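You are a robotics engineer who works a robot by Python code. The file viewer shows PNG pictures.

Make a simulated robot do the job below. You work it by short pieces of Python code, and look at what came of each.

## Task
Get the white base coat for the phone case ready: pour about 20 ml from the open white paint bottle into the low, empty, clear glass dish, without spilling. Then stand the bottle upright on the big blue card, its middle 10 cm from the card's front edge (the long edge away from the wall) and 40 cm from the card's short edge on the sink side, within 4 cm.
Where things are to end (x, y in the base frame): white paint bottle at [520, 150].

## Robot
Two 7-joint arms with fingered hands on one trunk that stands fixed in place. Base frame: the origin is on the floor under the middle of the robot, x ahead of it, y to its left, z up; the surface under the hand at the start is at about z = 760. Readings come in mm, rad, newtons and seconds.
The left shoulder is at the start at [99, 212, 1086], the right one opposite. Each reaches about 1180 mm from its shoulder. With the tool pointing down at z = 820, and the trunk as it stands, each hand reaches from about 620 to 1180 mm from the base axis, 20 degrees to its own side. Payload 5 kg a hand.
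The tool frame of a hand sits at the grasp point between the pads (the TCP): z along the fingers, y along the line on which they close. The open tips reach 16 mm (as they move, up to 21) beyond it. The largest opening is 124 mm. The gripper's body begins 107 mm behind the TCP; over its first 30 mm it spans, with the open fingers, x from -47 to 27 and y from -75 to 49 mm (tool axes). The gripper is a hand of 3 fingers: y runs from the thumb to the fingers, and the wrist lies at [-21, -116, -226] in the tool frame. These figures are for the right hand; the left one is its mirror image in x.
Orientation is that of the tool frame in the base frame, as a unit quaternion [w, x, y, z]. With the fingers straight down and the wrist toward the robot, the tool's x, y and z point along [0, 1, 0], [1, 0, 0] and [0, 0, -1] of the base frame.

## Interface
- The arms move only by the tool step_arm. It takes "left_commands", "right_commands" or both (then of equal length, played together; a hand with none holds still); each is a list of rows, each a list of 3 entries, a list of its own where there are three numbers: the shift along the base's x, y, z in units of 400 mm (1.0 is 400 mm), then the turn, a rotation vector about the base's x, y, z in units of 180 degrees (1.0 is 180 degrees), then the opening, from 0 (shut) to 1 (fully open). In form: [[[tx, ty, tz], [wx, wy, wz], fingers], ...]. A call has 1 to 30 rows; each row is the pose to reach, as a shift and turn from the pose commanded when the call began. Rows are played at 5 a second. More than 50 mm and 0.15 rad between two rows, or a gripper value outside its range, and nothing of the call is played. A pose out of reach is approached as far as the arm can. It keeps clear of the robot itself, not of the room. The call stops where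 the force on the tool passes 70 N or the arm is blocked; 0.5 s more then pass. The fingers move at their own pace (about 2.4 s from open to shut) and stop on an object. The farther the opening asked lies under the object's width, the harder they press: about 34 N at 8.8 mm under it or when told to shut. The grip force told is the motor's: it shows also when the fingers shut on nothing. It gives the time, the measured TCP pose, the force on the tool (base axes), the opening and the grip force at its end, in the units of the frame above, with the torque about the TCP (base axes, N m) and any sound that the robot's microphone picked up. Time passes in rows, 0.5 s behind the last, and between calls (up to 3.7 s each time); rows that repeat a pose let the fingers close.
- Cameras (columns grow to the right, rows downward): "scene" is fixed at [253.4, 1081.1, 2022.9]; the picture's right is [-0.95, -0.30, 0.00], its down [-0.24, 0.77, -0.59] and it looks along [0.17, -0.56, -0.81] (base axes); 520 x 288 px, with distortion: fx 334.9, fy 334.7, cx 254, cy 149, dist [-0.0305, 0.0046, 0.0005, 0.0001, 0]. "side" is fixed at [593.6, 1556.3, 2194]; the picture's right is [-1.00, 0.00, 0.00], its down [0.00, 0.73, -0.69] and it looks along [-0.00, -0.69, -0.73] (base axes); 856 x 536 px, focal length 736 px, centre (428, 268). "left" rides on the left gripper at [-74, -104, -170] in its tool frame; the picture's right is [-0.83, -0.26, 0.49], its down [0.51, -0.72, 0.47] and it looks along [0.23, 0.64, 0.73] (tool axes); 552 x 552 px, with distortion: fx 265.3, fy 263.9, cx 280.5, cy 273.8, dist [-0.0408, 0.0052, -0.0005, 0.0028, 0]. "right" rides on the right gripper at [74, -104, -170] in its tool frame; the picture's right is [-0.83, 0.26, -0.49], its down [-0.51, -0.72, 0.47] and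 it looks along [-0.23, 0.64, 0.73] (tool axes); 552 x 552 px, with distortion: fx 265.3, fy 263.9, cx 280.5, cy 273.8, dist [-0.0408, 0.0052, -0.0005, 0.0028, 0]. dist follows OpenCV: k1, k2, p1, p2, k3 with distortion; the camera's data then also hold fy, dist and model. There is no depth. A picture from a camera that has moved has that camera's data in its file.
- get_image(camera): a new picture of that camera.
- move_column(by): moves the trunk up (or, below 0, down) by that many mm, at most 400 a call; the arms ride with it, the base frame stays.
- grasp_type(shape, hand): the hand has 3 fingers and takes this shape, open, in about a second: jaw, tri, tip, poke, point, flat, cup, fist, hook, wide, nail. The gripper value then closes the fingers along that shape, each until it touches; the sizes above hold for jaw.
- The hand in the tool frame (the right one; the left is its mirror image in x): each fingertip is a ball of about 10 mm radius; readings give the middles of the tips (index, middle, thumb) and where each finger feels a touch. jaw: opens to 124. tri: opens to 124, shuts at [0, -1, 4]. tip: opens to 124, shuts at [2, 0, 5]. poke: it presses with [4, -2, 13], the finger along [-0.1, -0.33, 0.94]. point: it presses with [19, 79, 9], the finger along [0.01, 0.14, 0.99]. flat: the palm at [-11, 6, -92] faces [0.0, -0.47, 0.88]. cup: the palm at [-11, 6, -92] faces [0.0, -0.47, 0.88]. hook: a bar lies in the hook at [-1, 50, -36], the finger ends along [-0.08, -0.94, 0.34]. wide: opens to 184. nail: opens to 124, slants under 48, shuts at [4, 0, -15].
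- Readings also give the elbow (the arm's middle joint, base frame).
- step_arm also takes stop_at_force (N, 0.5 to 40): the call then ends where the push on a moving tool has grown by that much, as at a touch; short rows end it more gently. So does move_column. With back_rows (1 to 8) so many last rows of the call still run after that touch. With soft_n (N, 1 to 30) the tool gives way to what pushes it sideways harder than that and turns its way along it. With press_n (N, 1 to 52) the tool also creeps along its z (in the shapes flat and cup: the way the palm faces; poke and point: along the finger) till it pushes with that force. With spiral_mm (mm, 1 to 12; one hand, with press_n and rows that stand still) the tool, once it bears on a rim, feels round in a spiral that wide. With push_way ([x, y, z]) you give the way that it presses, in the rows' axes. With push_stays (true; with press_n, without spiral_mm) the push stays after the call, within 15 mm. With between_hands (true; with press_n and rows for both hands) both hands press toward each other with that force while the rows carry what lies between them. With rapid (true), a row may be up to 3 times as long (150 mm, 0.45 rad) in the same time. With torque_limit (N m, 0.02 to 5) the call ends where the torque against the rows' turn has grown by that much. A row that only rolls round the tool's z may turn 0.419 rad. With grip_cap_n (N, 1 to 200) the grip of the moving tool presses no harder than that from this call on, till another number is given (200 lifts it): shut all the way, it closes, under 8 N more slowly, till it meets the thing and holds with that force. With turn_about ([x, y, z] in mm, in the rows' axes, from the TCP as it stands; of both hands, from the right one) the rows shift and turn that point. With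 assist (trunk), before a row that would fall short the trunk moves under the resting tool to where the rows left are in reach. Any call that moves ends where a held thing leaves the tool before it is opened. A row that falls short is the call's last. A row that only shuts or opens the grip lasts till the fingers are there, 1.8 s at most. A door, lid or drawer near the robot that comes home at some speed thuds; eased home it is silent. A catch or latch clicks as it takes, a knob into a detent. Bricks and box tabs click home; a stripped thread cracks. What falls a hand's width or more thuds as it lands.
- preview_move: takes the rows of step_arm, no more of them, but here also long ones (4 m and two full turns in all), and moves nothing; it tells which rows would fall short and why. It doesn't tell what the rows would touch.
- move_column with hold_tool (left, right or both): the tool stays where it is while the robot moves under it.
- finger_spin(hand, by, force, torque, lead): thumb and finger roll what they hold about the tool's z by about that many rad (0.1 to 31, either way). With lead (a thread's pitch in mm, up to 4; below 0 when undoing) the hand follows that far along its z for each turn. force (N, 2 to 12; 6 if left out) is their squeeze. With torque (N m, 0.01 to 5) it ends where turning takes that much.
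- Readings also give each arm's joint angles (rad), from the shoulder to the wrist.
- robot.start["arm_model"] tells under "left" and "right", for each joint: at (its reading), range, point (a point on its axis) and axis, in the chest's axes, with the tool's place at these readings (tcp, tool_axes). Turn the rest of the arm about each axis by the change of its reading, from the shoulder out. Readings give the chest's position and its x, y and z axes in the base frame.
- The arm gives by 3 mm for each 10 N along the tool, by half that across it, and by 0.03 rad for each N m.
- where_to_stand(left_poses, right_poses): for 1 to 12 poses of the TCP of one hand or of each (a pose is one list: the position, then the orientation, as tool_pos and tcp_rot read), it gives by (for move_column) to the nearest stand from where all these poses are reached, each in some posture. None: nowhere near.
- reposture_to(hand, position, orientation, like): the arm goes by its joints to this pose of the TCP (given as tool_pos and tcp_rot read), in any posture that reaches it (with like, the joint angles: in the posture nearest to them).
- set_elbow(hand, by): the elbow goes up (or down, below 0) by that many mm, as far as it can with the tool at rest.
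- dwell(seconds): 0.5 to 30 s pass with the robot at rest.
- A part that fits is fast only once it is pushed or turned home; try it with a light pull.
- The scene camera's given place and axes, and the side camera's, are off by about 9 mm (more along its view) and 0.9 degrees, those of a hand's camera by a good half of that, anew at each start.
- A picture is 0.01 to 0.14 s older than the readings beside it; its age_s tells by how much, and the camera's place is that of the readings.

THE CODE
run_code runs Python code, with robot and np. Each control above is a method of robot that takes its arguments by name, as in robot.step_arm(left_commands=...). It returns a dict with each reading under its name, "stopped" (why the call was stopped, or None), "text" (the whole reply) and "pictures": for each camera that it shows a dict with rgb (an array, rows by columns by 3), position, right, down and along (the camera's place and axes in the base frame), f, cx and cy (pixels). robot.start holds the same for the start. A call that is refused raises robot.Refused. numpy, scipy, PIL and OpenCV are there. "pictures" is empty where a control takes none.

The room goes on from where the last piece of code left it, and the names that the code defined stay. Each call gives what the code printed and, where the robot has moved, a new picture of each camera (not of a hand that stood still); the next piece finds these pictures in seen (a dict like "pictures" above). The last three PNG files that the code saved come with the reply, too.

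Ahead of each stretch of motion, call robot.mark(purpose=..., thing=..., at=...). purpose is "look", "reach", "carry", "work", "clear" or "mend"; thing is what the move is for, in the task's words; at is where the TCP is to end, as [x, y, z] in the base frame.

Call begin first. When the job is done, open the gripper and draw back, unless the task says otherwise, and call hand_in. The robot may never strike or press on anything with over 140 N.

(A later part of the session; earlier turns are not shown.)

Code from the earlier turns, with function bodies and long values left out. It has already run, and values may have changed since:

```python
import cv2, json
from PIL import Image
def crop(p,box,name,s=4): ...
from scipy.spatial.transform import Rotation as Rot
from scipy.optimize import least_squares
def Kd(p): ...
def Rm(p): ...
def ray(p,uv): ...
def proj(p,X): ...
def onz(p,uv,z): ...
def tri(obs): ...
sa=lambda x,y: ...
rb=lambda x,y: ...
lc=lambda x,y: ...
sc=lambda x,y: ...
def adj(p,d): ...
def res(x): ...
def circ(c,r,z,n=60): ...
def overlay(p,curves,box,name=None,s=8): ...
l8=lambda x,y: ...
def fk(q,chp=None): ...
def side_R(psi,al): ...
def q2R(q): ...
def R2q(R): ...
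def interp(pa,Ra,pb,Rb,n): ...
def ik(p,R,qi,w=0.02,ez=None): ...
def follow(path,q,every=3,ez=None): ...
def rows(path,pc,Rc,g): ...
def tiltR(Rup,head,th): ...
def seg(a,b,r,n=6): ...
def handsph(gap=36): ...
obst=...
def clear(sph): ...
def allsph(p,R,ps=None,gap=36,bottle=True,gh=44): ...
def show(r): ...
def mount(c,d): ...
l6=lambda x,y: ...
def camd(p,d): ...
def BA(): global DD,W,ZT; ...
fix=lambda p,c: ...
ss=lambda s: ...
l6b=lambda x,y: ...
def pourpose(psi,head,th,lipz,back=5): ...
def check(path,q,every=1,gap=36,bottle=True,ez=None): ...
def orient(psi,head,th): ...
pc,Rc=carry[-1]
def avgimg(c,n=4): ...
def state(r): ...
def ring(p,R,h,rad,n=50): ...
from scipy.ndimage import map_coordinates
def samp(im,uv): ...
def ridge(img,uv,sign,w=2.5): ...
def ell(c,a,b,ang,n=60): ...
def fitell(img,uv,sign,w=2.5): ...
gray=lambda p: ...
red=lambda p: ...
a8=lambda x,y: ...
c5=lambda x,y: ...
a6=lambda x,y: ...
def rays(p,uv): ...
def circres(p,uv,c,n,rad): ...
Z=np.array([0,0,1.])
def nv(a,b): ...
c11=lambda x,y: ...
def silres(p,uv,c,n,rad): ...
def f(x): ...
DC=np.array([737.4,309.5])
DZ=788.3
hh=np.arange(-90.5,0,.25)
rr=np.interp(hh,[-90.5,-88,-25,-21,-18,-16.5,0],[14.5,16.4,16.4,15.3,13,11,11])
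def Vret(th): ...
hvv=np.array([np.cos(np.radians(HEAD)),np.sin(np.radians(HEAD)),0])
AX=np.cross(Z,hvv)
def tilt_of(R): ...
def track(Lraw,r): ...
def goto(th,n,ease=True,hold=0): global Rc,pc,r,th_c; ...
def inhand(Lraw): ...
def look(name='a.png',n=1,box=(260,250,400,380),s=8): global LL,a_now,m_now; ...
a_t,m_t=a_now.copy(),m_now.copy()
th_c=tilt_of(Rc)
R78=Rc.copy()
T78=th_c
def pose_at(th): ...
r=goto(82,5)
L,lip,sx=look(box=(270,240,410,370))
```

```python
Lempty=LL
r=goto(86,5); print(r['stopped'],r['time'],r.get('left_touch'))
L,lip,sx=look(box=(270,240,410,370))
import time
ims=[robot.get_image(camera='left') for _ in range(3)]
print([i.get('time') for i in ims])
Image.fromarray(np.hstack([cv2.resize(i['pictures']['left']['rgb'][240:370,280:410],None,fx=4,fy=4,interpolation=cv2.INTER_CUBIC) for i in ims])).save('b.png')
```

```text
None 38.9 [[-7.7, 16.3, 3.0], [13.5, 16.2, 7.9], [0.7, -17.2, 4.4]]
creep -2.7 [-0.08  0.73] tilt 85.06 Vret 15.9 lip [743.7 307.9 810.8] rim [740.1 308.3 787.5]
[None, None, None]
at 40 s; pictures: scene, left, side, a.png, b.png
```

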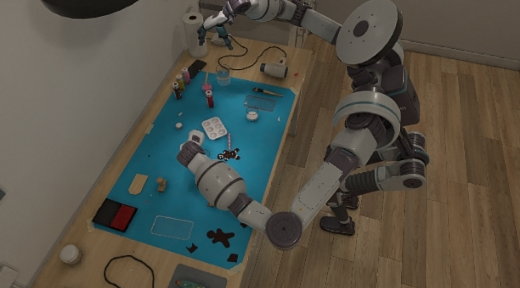

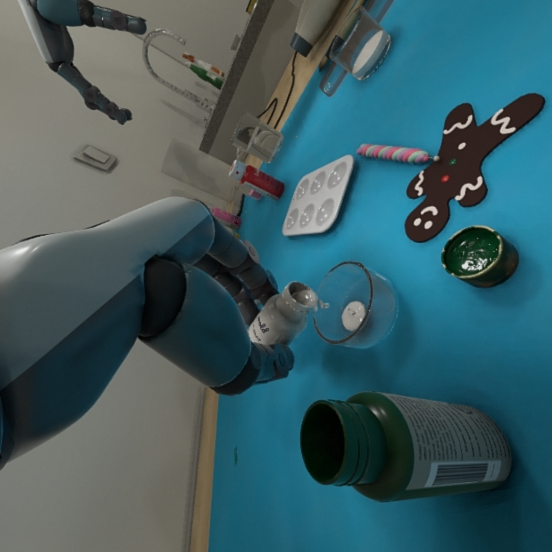

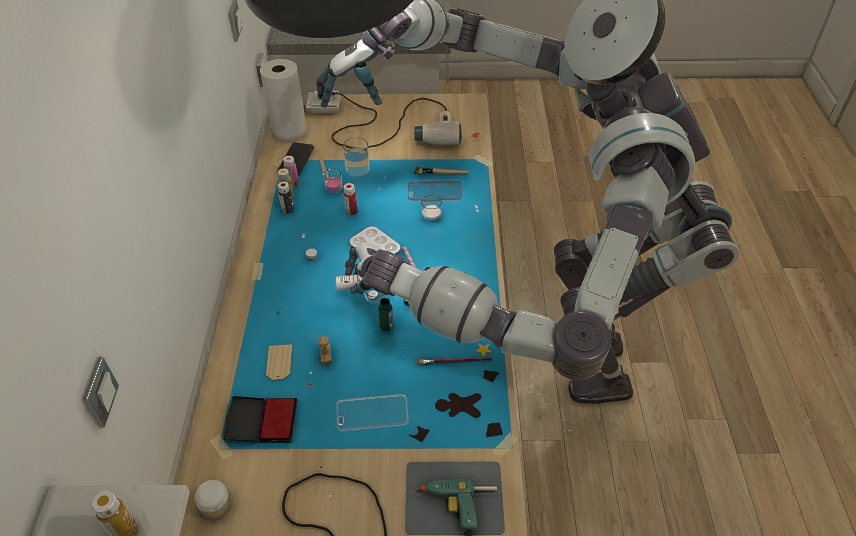

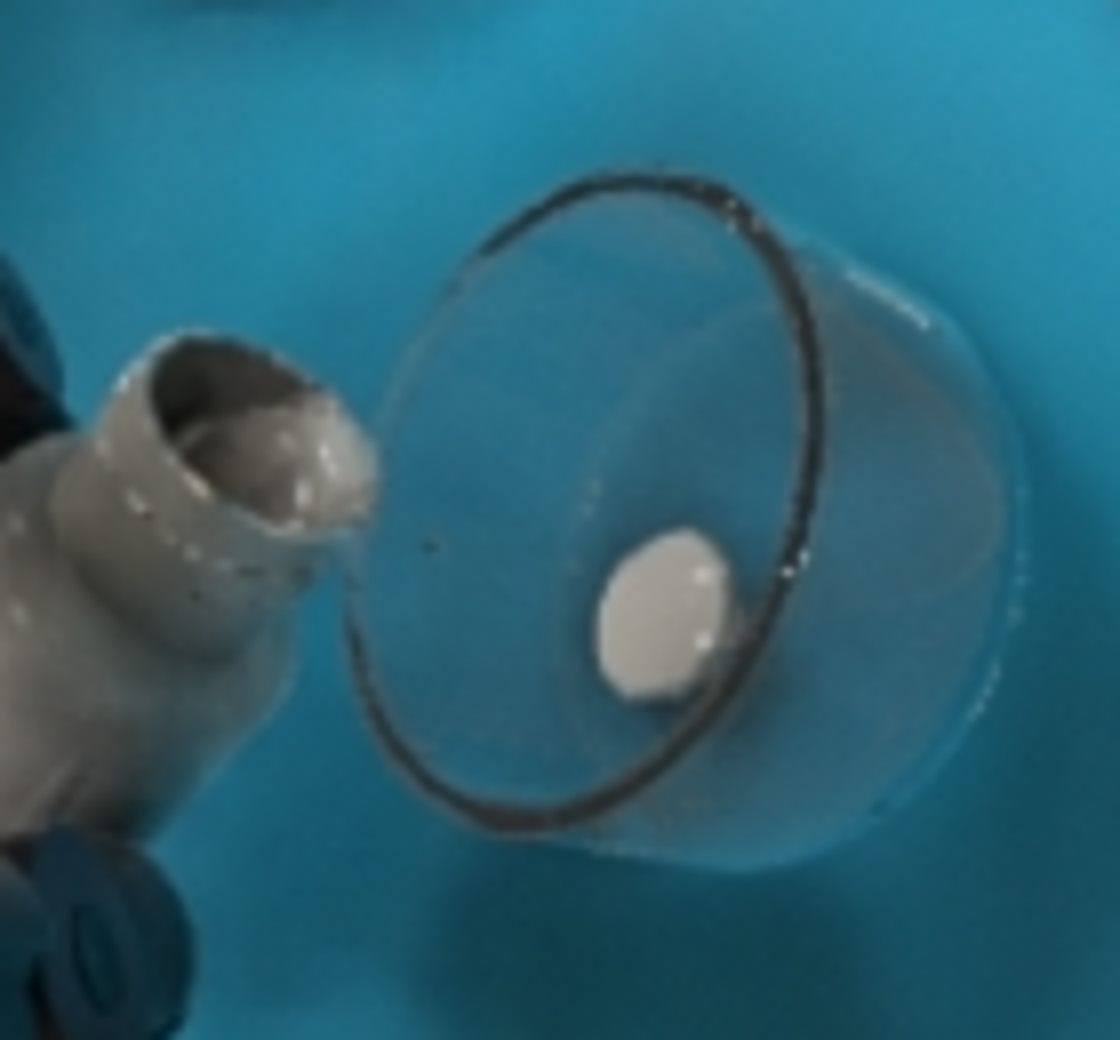

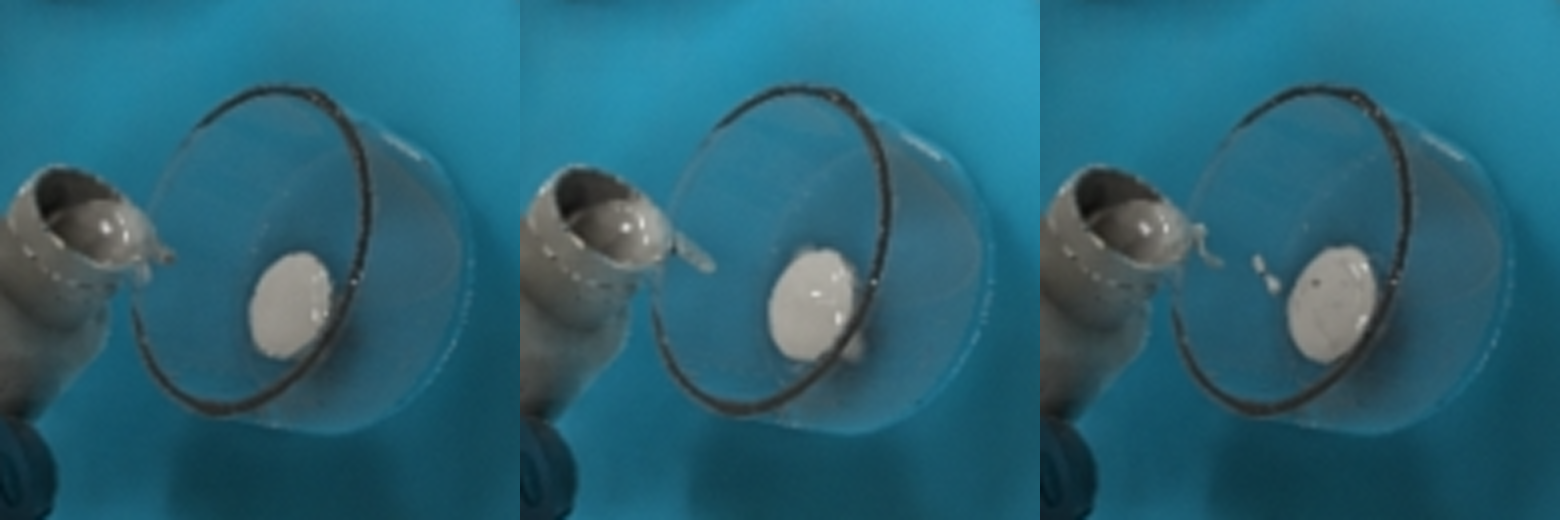

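```python
e8=lambda x,y:(270+x/8-.5,240+y/8-.5)
Le=fix(Lempty,'left')
uvr,_,_,_=fitell(gray(Lempty),proj(Le,circ([740.2,306.3],31,786.5,61))[:-1],-1,2)
ce=least_squares(lambda x:circres(Le,uvr,x,Z,31),np.r_[DC,DZ],loss='soft_l1',f_scale=.3).x; print(ce)
inner=np.array([e8(*u) for u in [(540,650),(548,570),(575,530),(610,465),(675,397),(730,355),(556,740),(995,540),(985,630),(950,720)]])
outer=np.array([e8(*u) for u in [(1017,580),(1003,670),(978,720),(945,775),(860,843),(780,885),(720,897)]])
for nm,uv in (('inner',inner),('outer',outer)):
    s=least_squares(lambda x:circres(Le,uv,ce-Z*x[0],Z,x[1]),[25,29]); print(nm,s.x,s.fun.round(1))
r=goto(90,4); print(r['stopped'],r['time'],r.get('left_touch'))
L,lip,sx=look(box=(270,240,410,370))
overlay(L,[circ(sx,31,sx[2]),circ(sx,28.5,sx[2]-25)],(290,245,410,365),'b.png',9)
```

```text
[739.94138423 306.50680421 786.95455472]
inner [25.59999094 28.81924957] [ 0.7  1.6 -0.5 -0.5 -1.  -0.2 -0.2 -0.1  0.   0.2]
outer [27.21109374 30.21309263] [-0.2  0.4  0.1  0.3 -0.7 -0.2  0.4]
None 45.0 [[-8.3, 16.3, 4.1], [14.2, 15.9, 7.8], [-0.5, -16.9, 3.3]]
creep -2.75 [0.12 0.4 ] tilt 88.95 Vret 8.2 lip [742.9 307.3 809.5] rim [739.  309.4 789.2]
at 45 s; pictures: scene, left, side, a.png, b.png
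```

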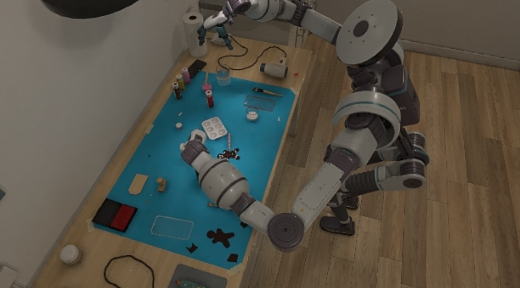

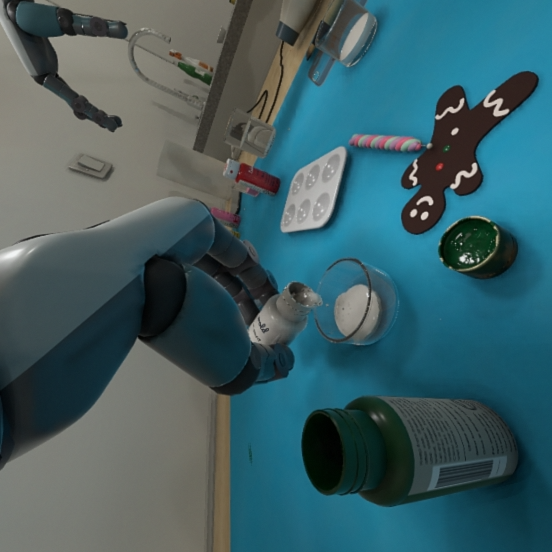

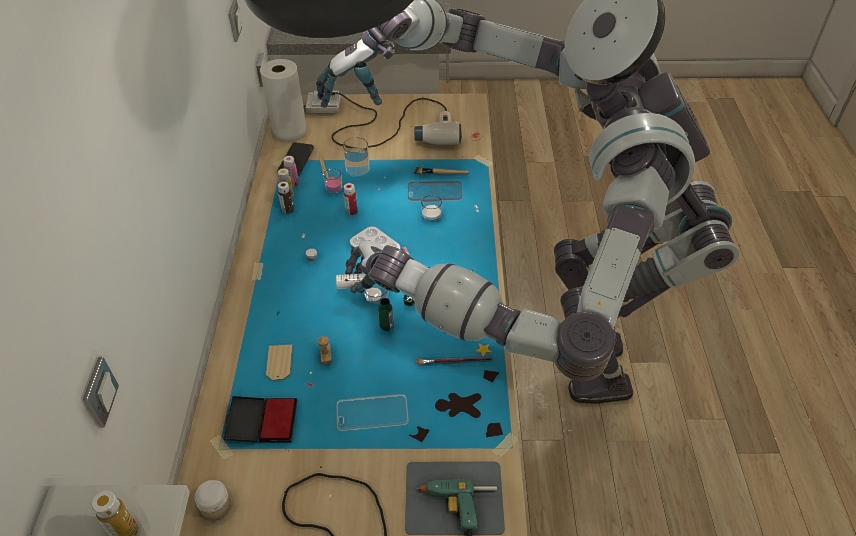

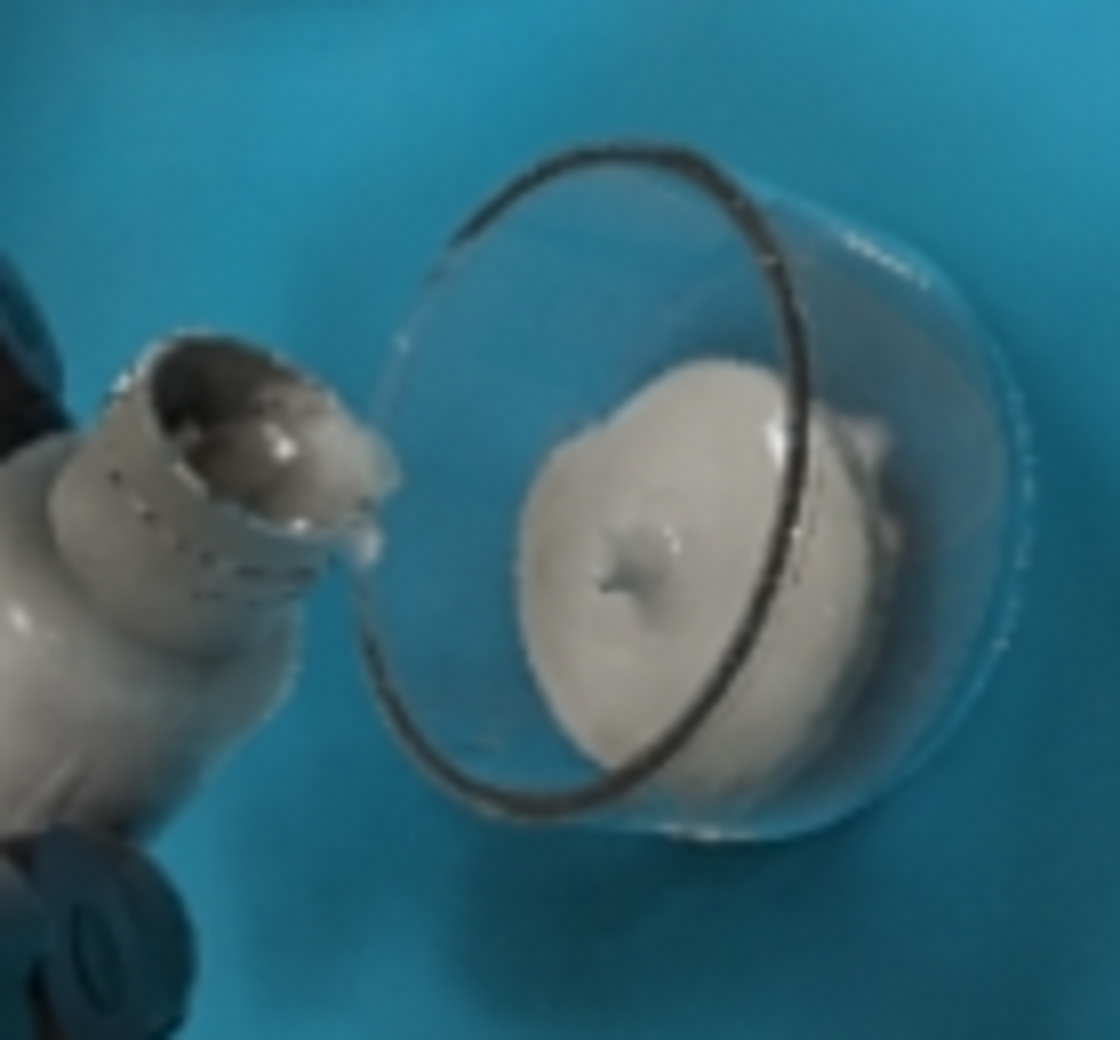

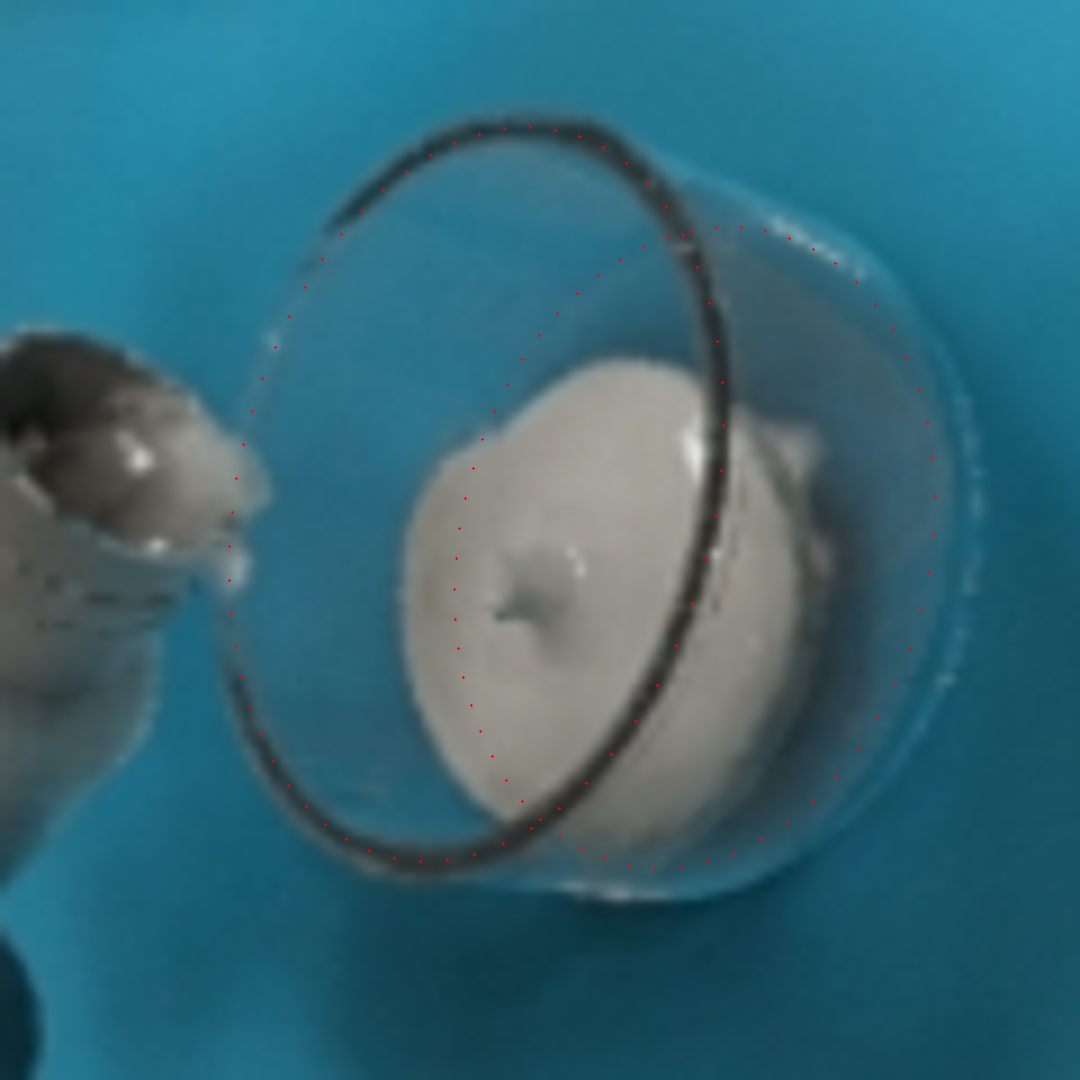

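```python
def level(Lraw,cen,verbose=True):
    L=fix(Lraw,'left'); im=Lraw['rgb'].astype(float); f=im[...,0]-im[...,2]
    az0=np.arctan2(*(cen[:2]-L['position'][:2])[::-1]); hs=np.arange(-3,20,.1); out=[]
    for da in np.radians(np.arange(-60,61,15)):
        rad=29.0+np.clip(hs,0,25)*.04
        X=np.c_[cen[0]+rad*np.cos(az0+da),cen[1]+rad*np.sin(az0+da),cen[2]-25.5+hs]
        v=map_coordinates(f,proj(L,X).T[::-1],order=1); bg=np.median(v[-40:]); thr=(bg+8)/2
        i=np.where(v>thr)[0]; out.append(round(float(hs[i.max()]),1) if len(i) else np.nan)
    return out
cen=sx.copy()
print(level(LL,cen))
L,lip,sx=look(box=(290,245,410,365),s=9); print(level(LL,sx))
```

```text
[nan, nan, nan, -1.8, 5.1, 6.5, 6.8, 7.0, 6.3]
creep -2.04 [0.01 0.14] tilt 89.64 Vret 6.9 lip [743.1 307.5 808.9] rim [739.8 308.5 788. ]
[4.3, 7.0, 7.9, 8.0, 8.6, 8.4, 9.4, 9.2, 9.3]
at 49 s; pictures: a.png
```

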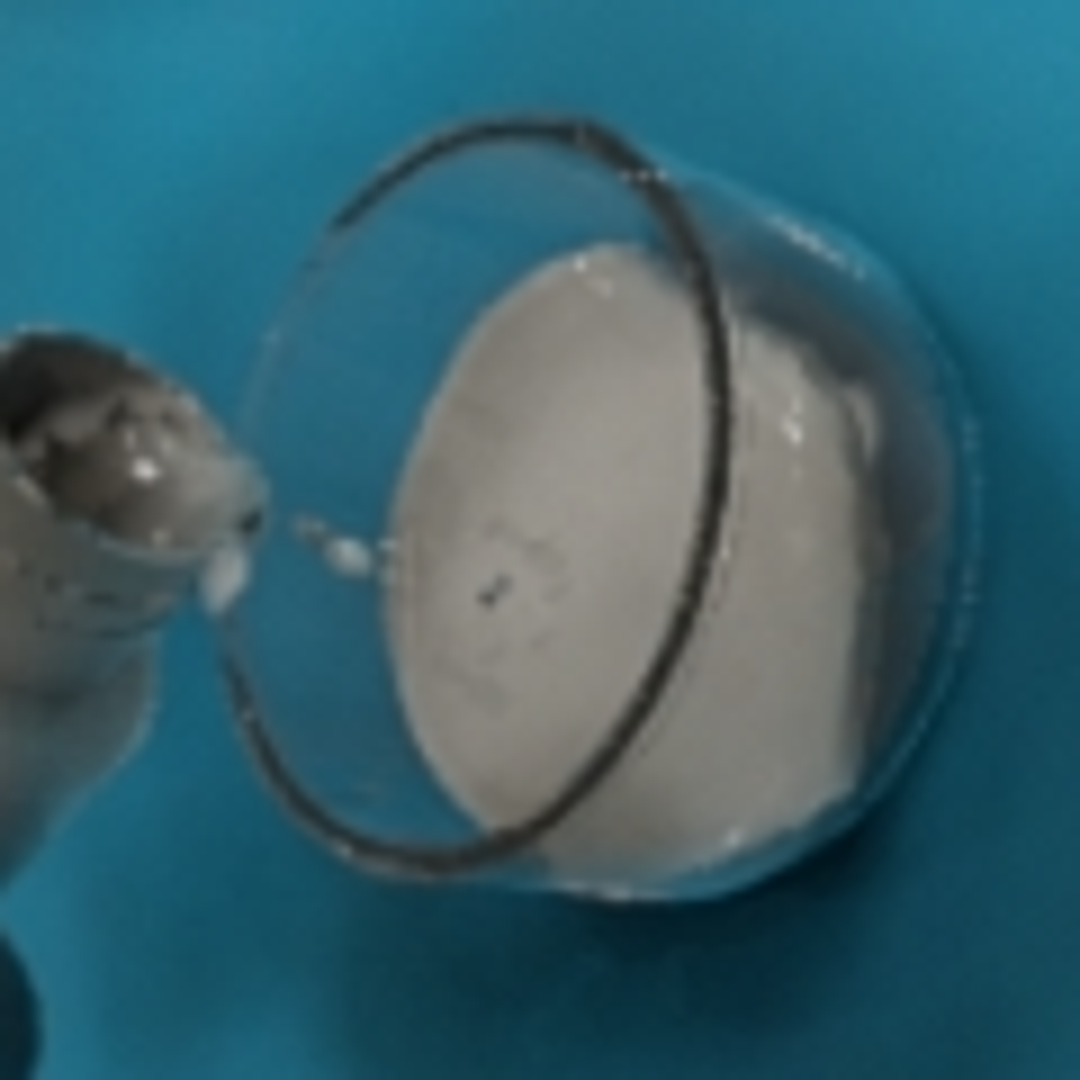

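```python
L49=LL
L,lip,sx=look(box=(290,245,410,365),s=9); print(level(LL,sx))
SD=robot.get_image(camera='side')['pictures']['side']; crop(SD,(330,260,410,320),'b.png',12)
```

```text
creep -1.94 [ 0.09 -0.13] tilt 89.75 Vret 6.8 lip [743.1 307.7 808.8] rim [739.4 308.9 788.6]
[8.1, 8.1, 8.1, 8.3, 9.0, 9.1, 9.1, 9.1, 9.2]
at 54 s; pictures: a.png, b.png
```

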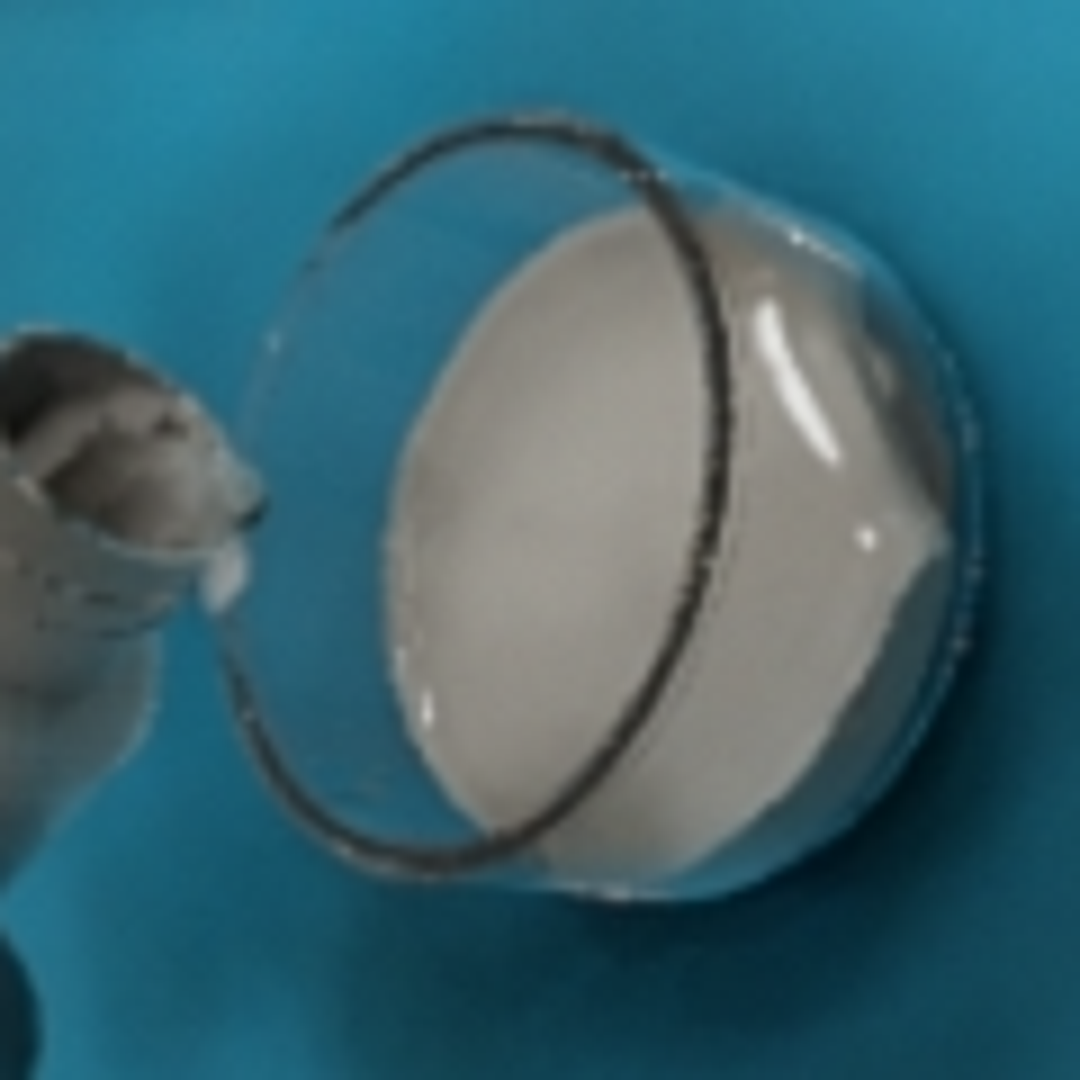

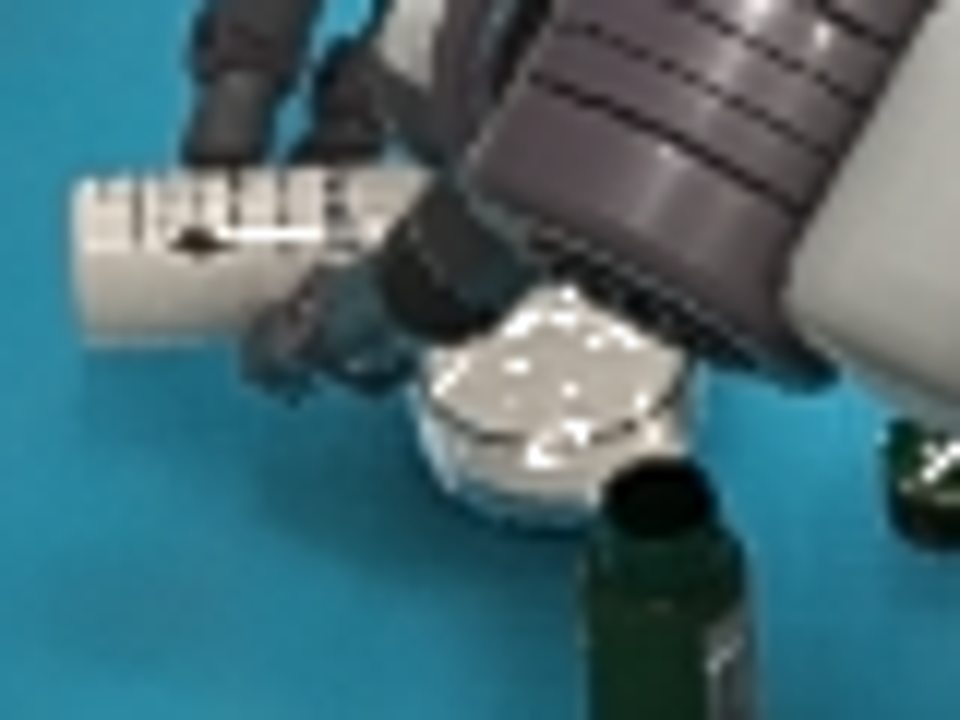

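```python
L54=LL
z9=lambda x,y:(290+x/9-.5,245+y/9-.5)
L,lip,sx=look(box=(290,245,410,365),s=9,n=3); print(level(LL,sx))
cen=sx.copy(); fl=cen[2]-25.5
print('cam',L['position'].round(1))
for nm,uv in (('impact49',z9(495,592)),('impact45',z9(515,600)),('drop',z9(345,553)),('liptip',z9(250,505))):
    print(nm,[(h,(onz(L,uv,fl+h)-cen)[:2].round(1).tolist()) for h in ((3,5,7,9) if nm[0]=='i' else (25,30,35,40,44))])
print('lip rel',lip-cen)
overlay(L,[circ(cen,29,fl),circ(cen,29.3,fl+7.4),circ(cen,31,cen[2])],(305,250,405,350),'b.png',11)
g=LL['rgb'][250:350,305:405].astype(float)[...,0]; g=np.clip((g-np.percentile(g,60))/(np.percentile(g,99)-np.percentile(g,60)),0,1)
Image.fromarray((cv2.resize(g,None,fx=10,fy=10,interpolation=cv2.INTER_CUBIC).clip(0,1)*255).astype(np.uint8)).save('c.png')
def Vh(th,head):
    d=np.clip(rr-11+head/np.sin(np.radians(th))+(-hh)/np.tan(np.radians(th)),0,2*rr); A=rr**2*np.arccos((rr-d)/rr)-(rr-d)*np.sqrt(np.maximum(2*rr*d-d*d,0)); return A.sum()*.25/1000
for hd in (2,4,6): print(hd,{t:round(float(Vh(t,hd)),1) for t in (78,82,85,89.7,92,93,94,96)})
```

```text
creep -1.88 [-0.04 -0.04] tilt 89.81 Vret 6.7 lip [743.2 307.6 808.8] rim [740.1 308.3 787.5]
[8.2, 8.6, 8.8, 9.2, 9.5, 9.5, 9.5, 9.4, 9.5]
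cam [623.5 422.3 915.1]
impact49 [(3, [19.5, -6.6]), (5, [17.6, -5.0]), (7, [15.8, -3.4]), (9, [14.0, -1.8])]
impact45 [(3, [17.4, -4.4]), (5, [15.6, -2.8]), (7, [13.8, -1.2]), (9, [12.0, 0.4])]
drop [(25, [14.9, -3.3]), (30, [9.8, 1.3]), (35, [4.7, 5.9]), (40, [-0.5, 10.5]), (44, [-4.6, 14.1])]
liptip [(25, [25.5, -16.1]), (30, [20.0, -11.0]), (35, [14.4, -5.9]), (40, [8.9, -0.8]), (44, [4.5, 3.2])]
lip rel [ 3.15985263 -0.62161492 21.26112163]
2 {78: 36.9, 82: 27.7, 85: 20.9, 89.7: 10.9, 92: 6.8, 93: 5.2, 94: 3.8, 96: 1.9}
4 {78: 42.1, 82: 33.1, 85: 26.1, 89.7: 15.6, 92: 11.0, 93: 9.2, 94: 7.5, 96: 4.6}
6 {78: 47.1, 82: 38.4, 85: 31.5, 89.7: 20.7, 92: 15.8, 93: 13.8, 94: 11.9, 96: 8.4}
at 56 s; pictures: a.png, b.png, c.png
```

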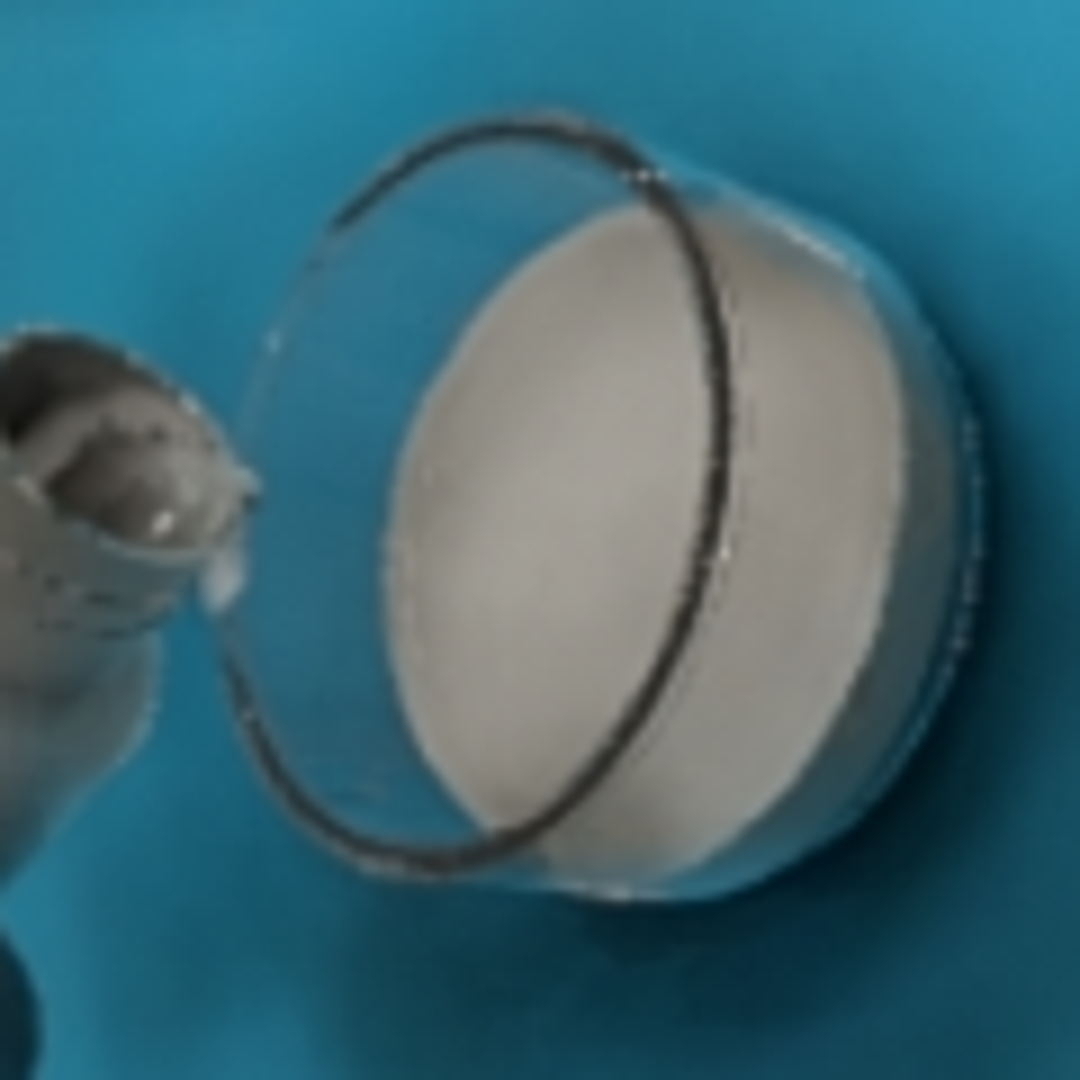

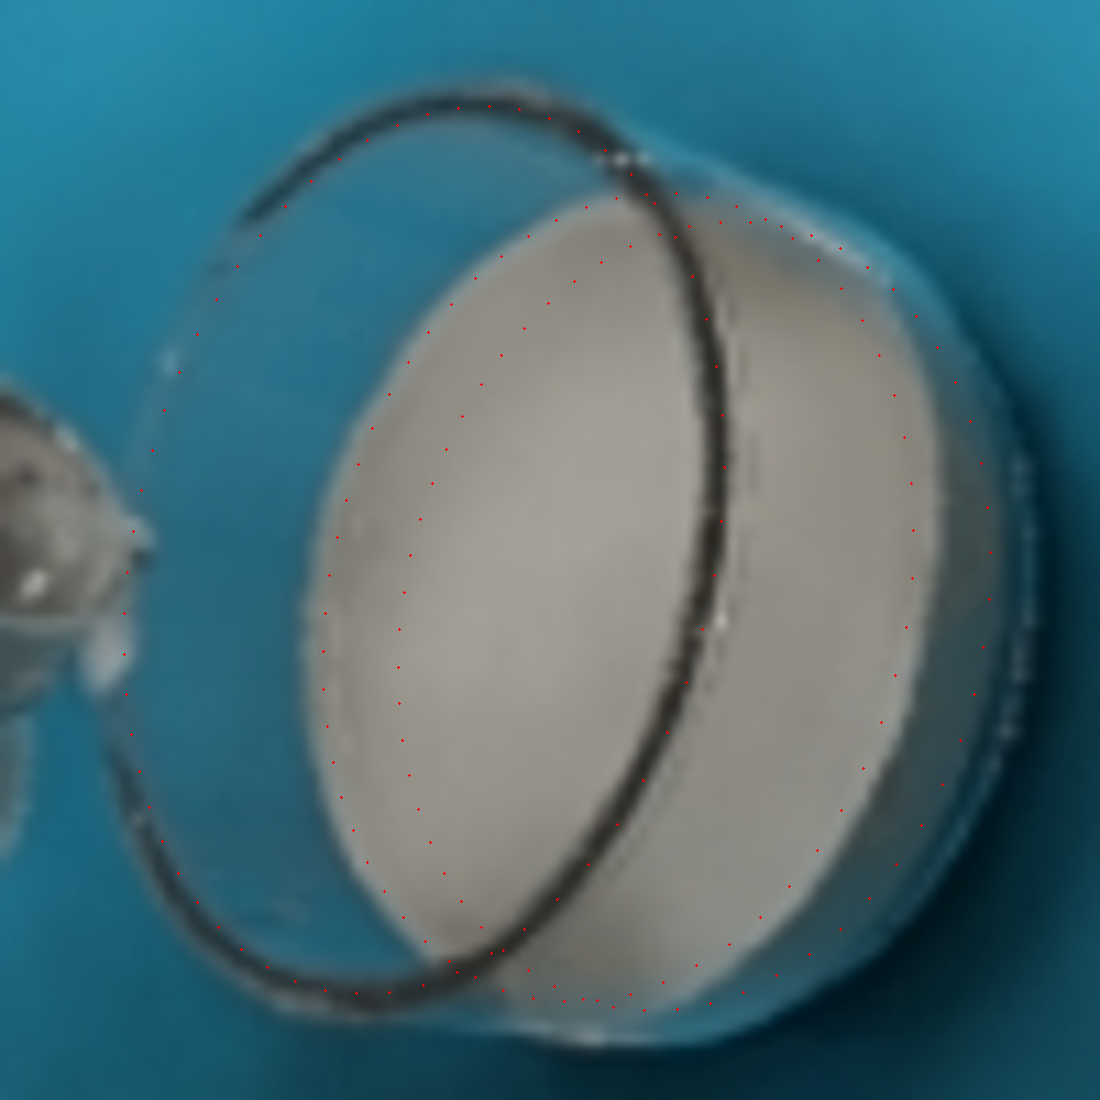

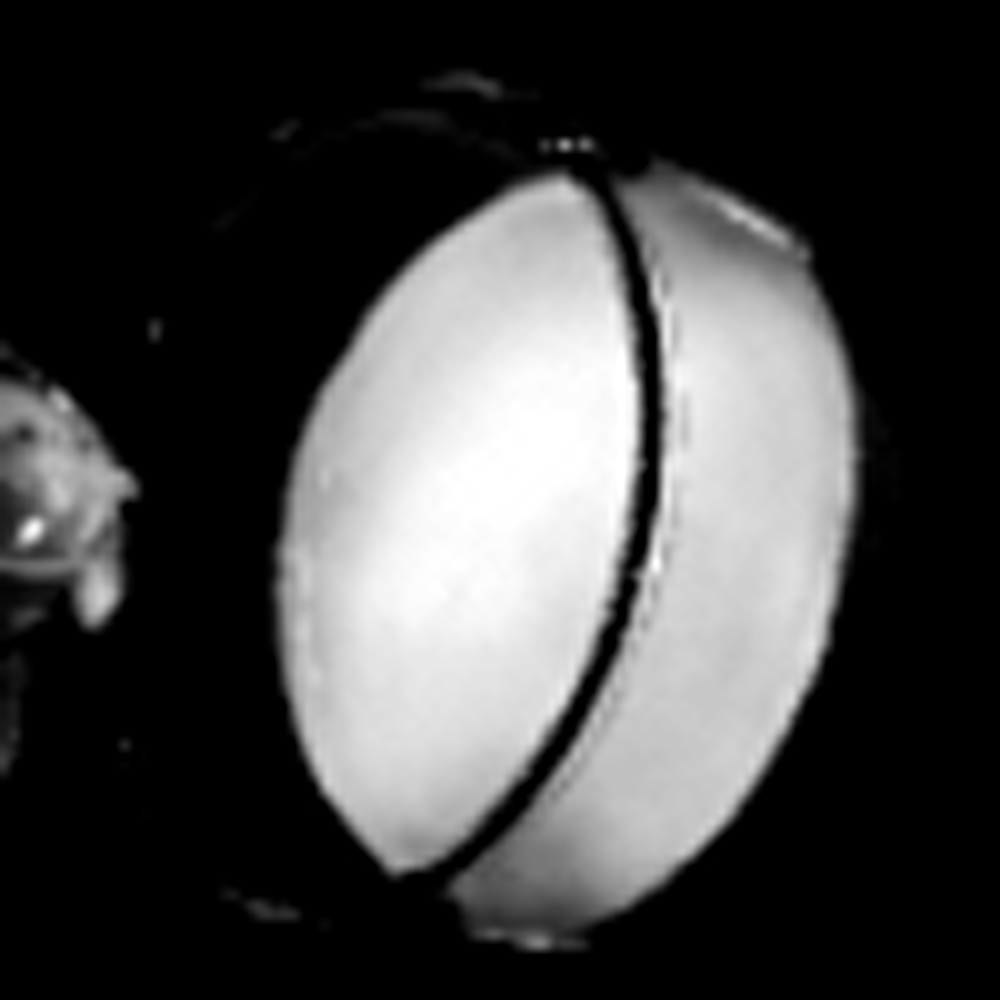

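```python
L56=LL
def nearlevel(Lraw,cen):
    L=fix(Lraw,'left'); f=Lraw['rgb'].astype(float)[...,0]
    az0=np.arctan2(*(L['position'][:2]-cen[:2])[::-1]); hs=np.arange(1.5,14,.1); out=[]
    for da in np.radians(np.arange(-45,46,15)):
        rad=29.0+hs*.04
        X=np.c_[cen[0]+rad*np.cos(az0+da),cen[1]+rad*np.sin(az0+da),cen[2]-25.5+hs]
        v=map_coordinates(f,proj(L,X).T[::-1],order=3); out.append(round(float(hs[np.gradient(v).argmax()]),1))
    return out
print(level(L56,cen),nearlevel(L56,cen))
r=robot.dwell(seconds=2)
L,lip,sx=look(box=(290,245,410,365),s=9,n=3); print(level(LL,sx),nearlevel(LL,sx))
g=LL['rgb'][250:350,305:405].astype(float)[...,0]; g=np.clip((g-np.percentile(g,72))/(np.percentile(g,99.5)-np.percentile(g,72)),0,1)
Image.fromarray((cv2.resize(g,None,fx=10,fy=10,interpolation=cv2.INTER_CUBIC).clip(0,1)*255).astype(np.uint8)).save('c.png')
```

```text
[8.2, 8.6, 8.8, 9.2, 9.5, 9.5, 9.5, 9.4, 9.5] [5.0, 5.5, 5.8, 5.7, 5.1, 4.2, 3.2]
creep -2.14 [ 0.04 -0.1 ] tilt 89.55 Vret 7.1 lip [743.3 307.5 809.2] rim [739.9 308.4 787.7]
[8.1, 8.5, 8.9, 9.2, 9.4, 9.9, 9.4, 9.3, 9.4] [4.9, 5.6, 5.8, 5.6, 5.1, 4.2, 3.3]
at 59 s; pictures: scene, side, a.png, c.png
```

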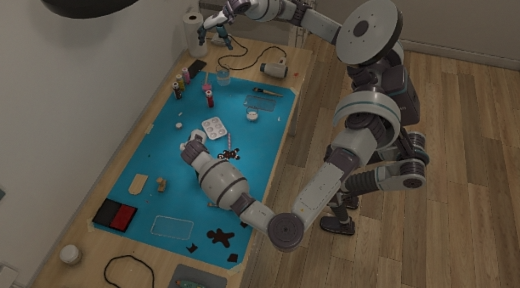

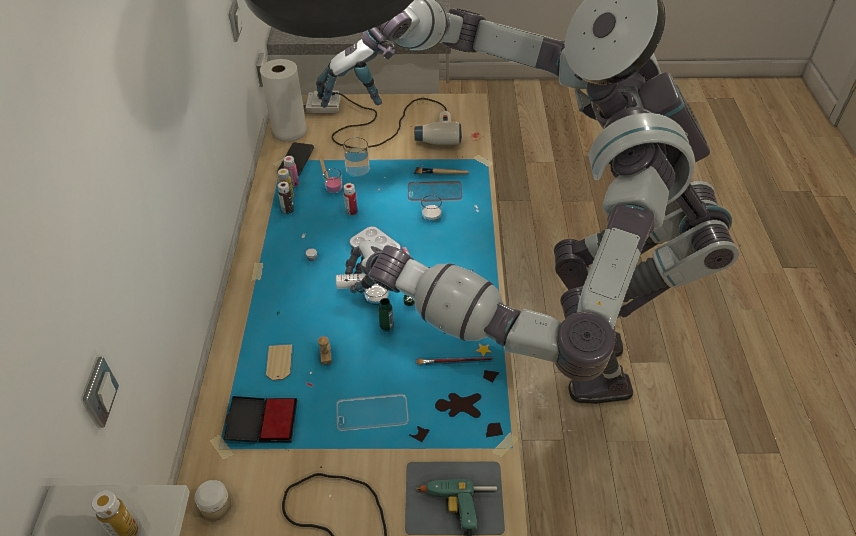

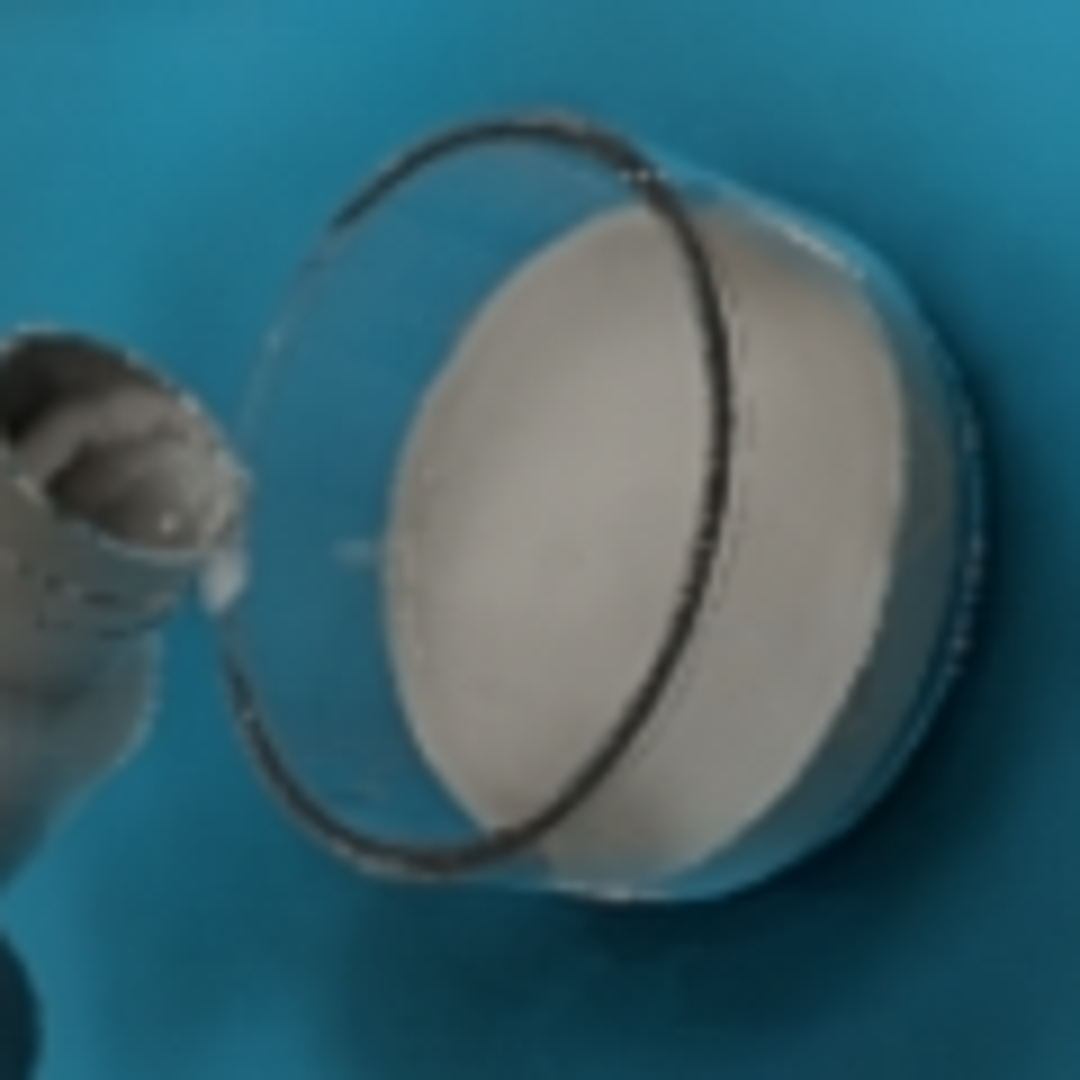

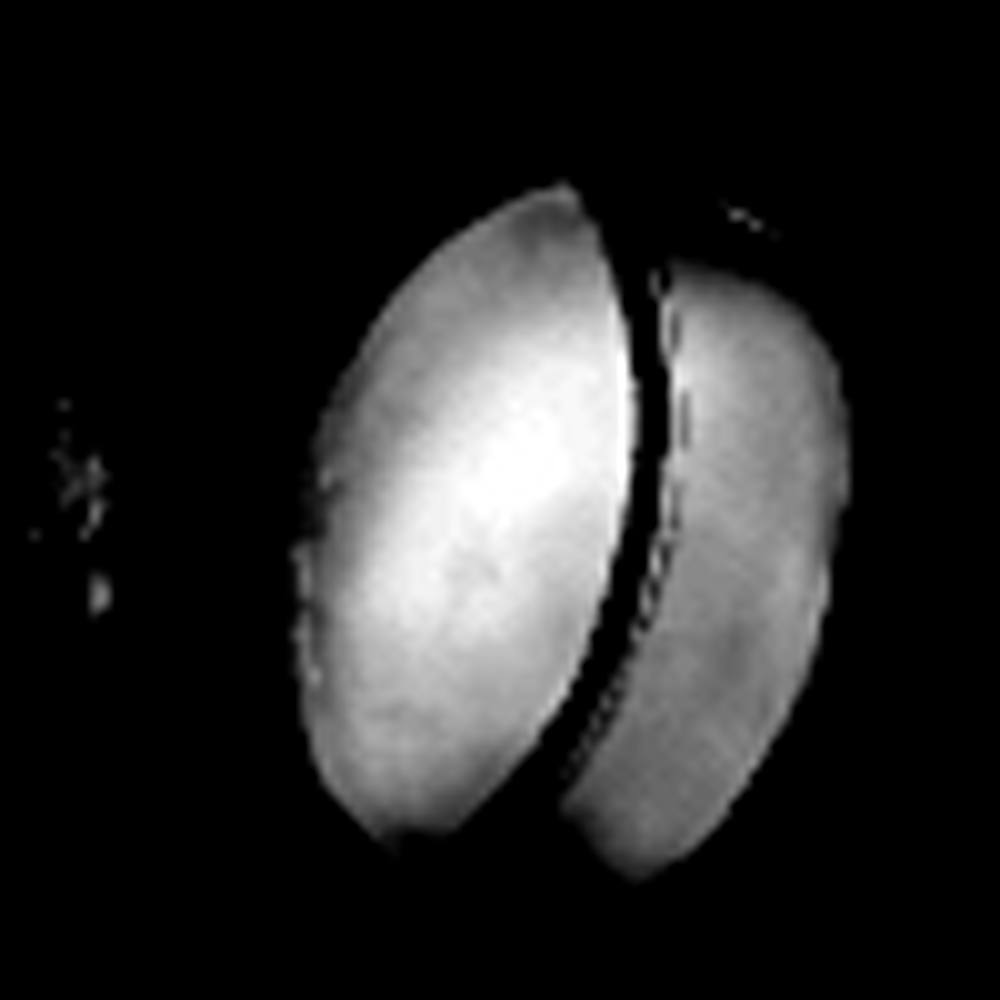

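```python
L59=LL
r=goto(91.1,3,hold=12); print(r['stopped'],r['time'],r.get('left_touch'))
L,lip,sx=look(box=(290,245,410,365),s=9,n=2); print(level(LL,sx),nearlevel(LL,sx))
```

```text
None 61.7 [[-8.7, 16.8, 4.7], [13.8, 16.8, 8.1], [-0.3, -17.3, 3.4]]
creep -3.05 [ 0.11 -0.25] tilt 89.38 Vret 7.4 lip [743.3 307.9 809.2] rim [740.8 307.6 787.1]
[9.0, 9.4, 9.2, 9.3, 10.0, 9.7, 10.2, 10.3, 10.1] [5.7, 6.2, 6.9, 6.1, 6.9, 5.8, 5.6]
at 62 s; pictures: scene, side, a.png
```

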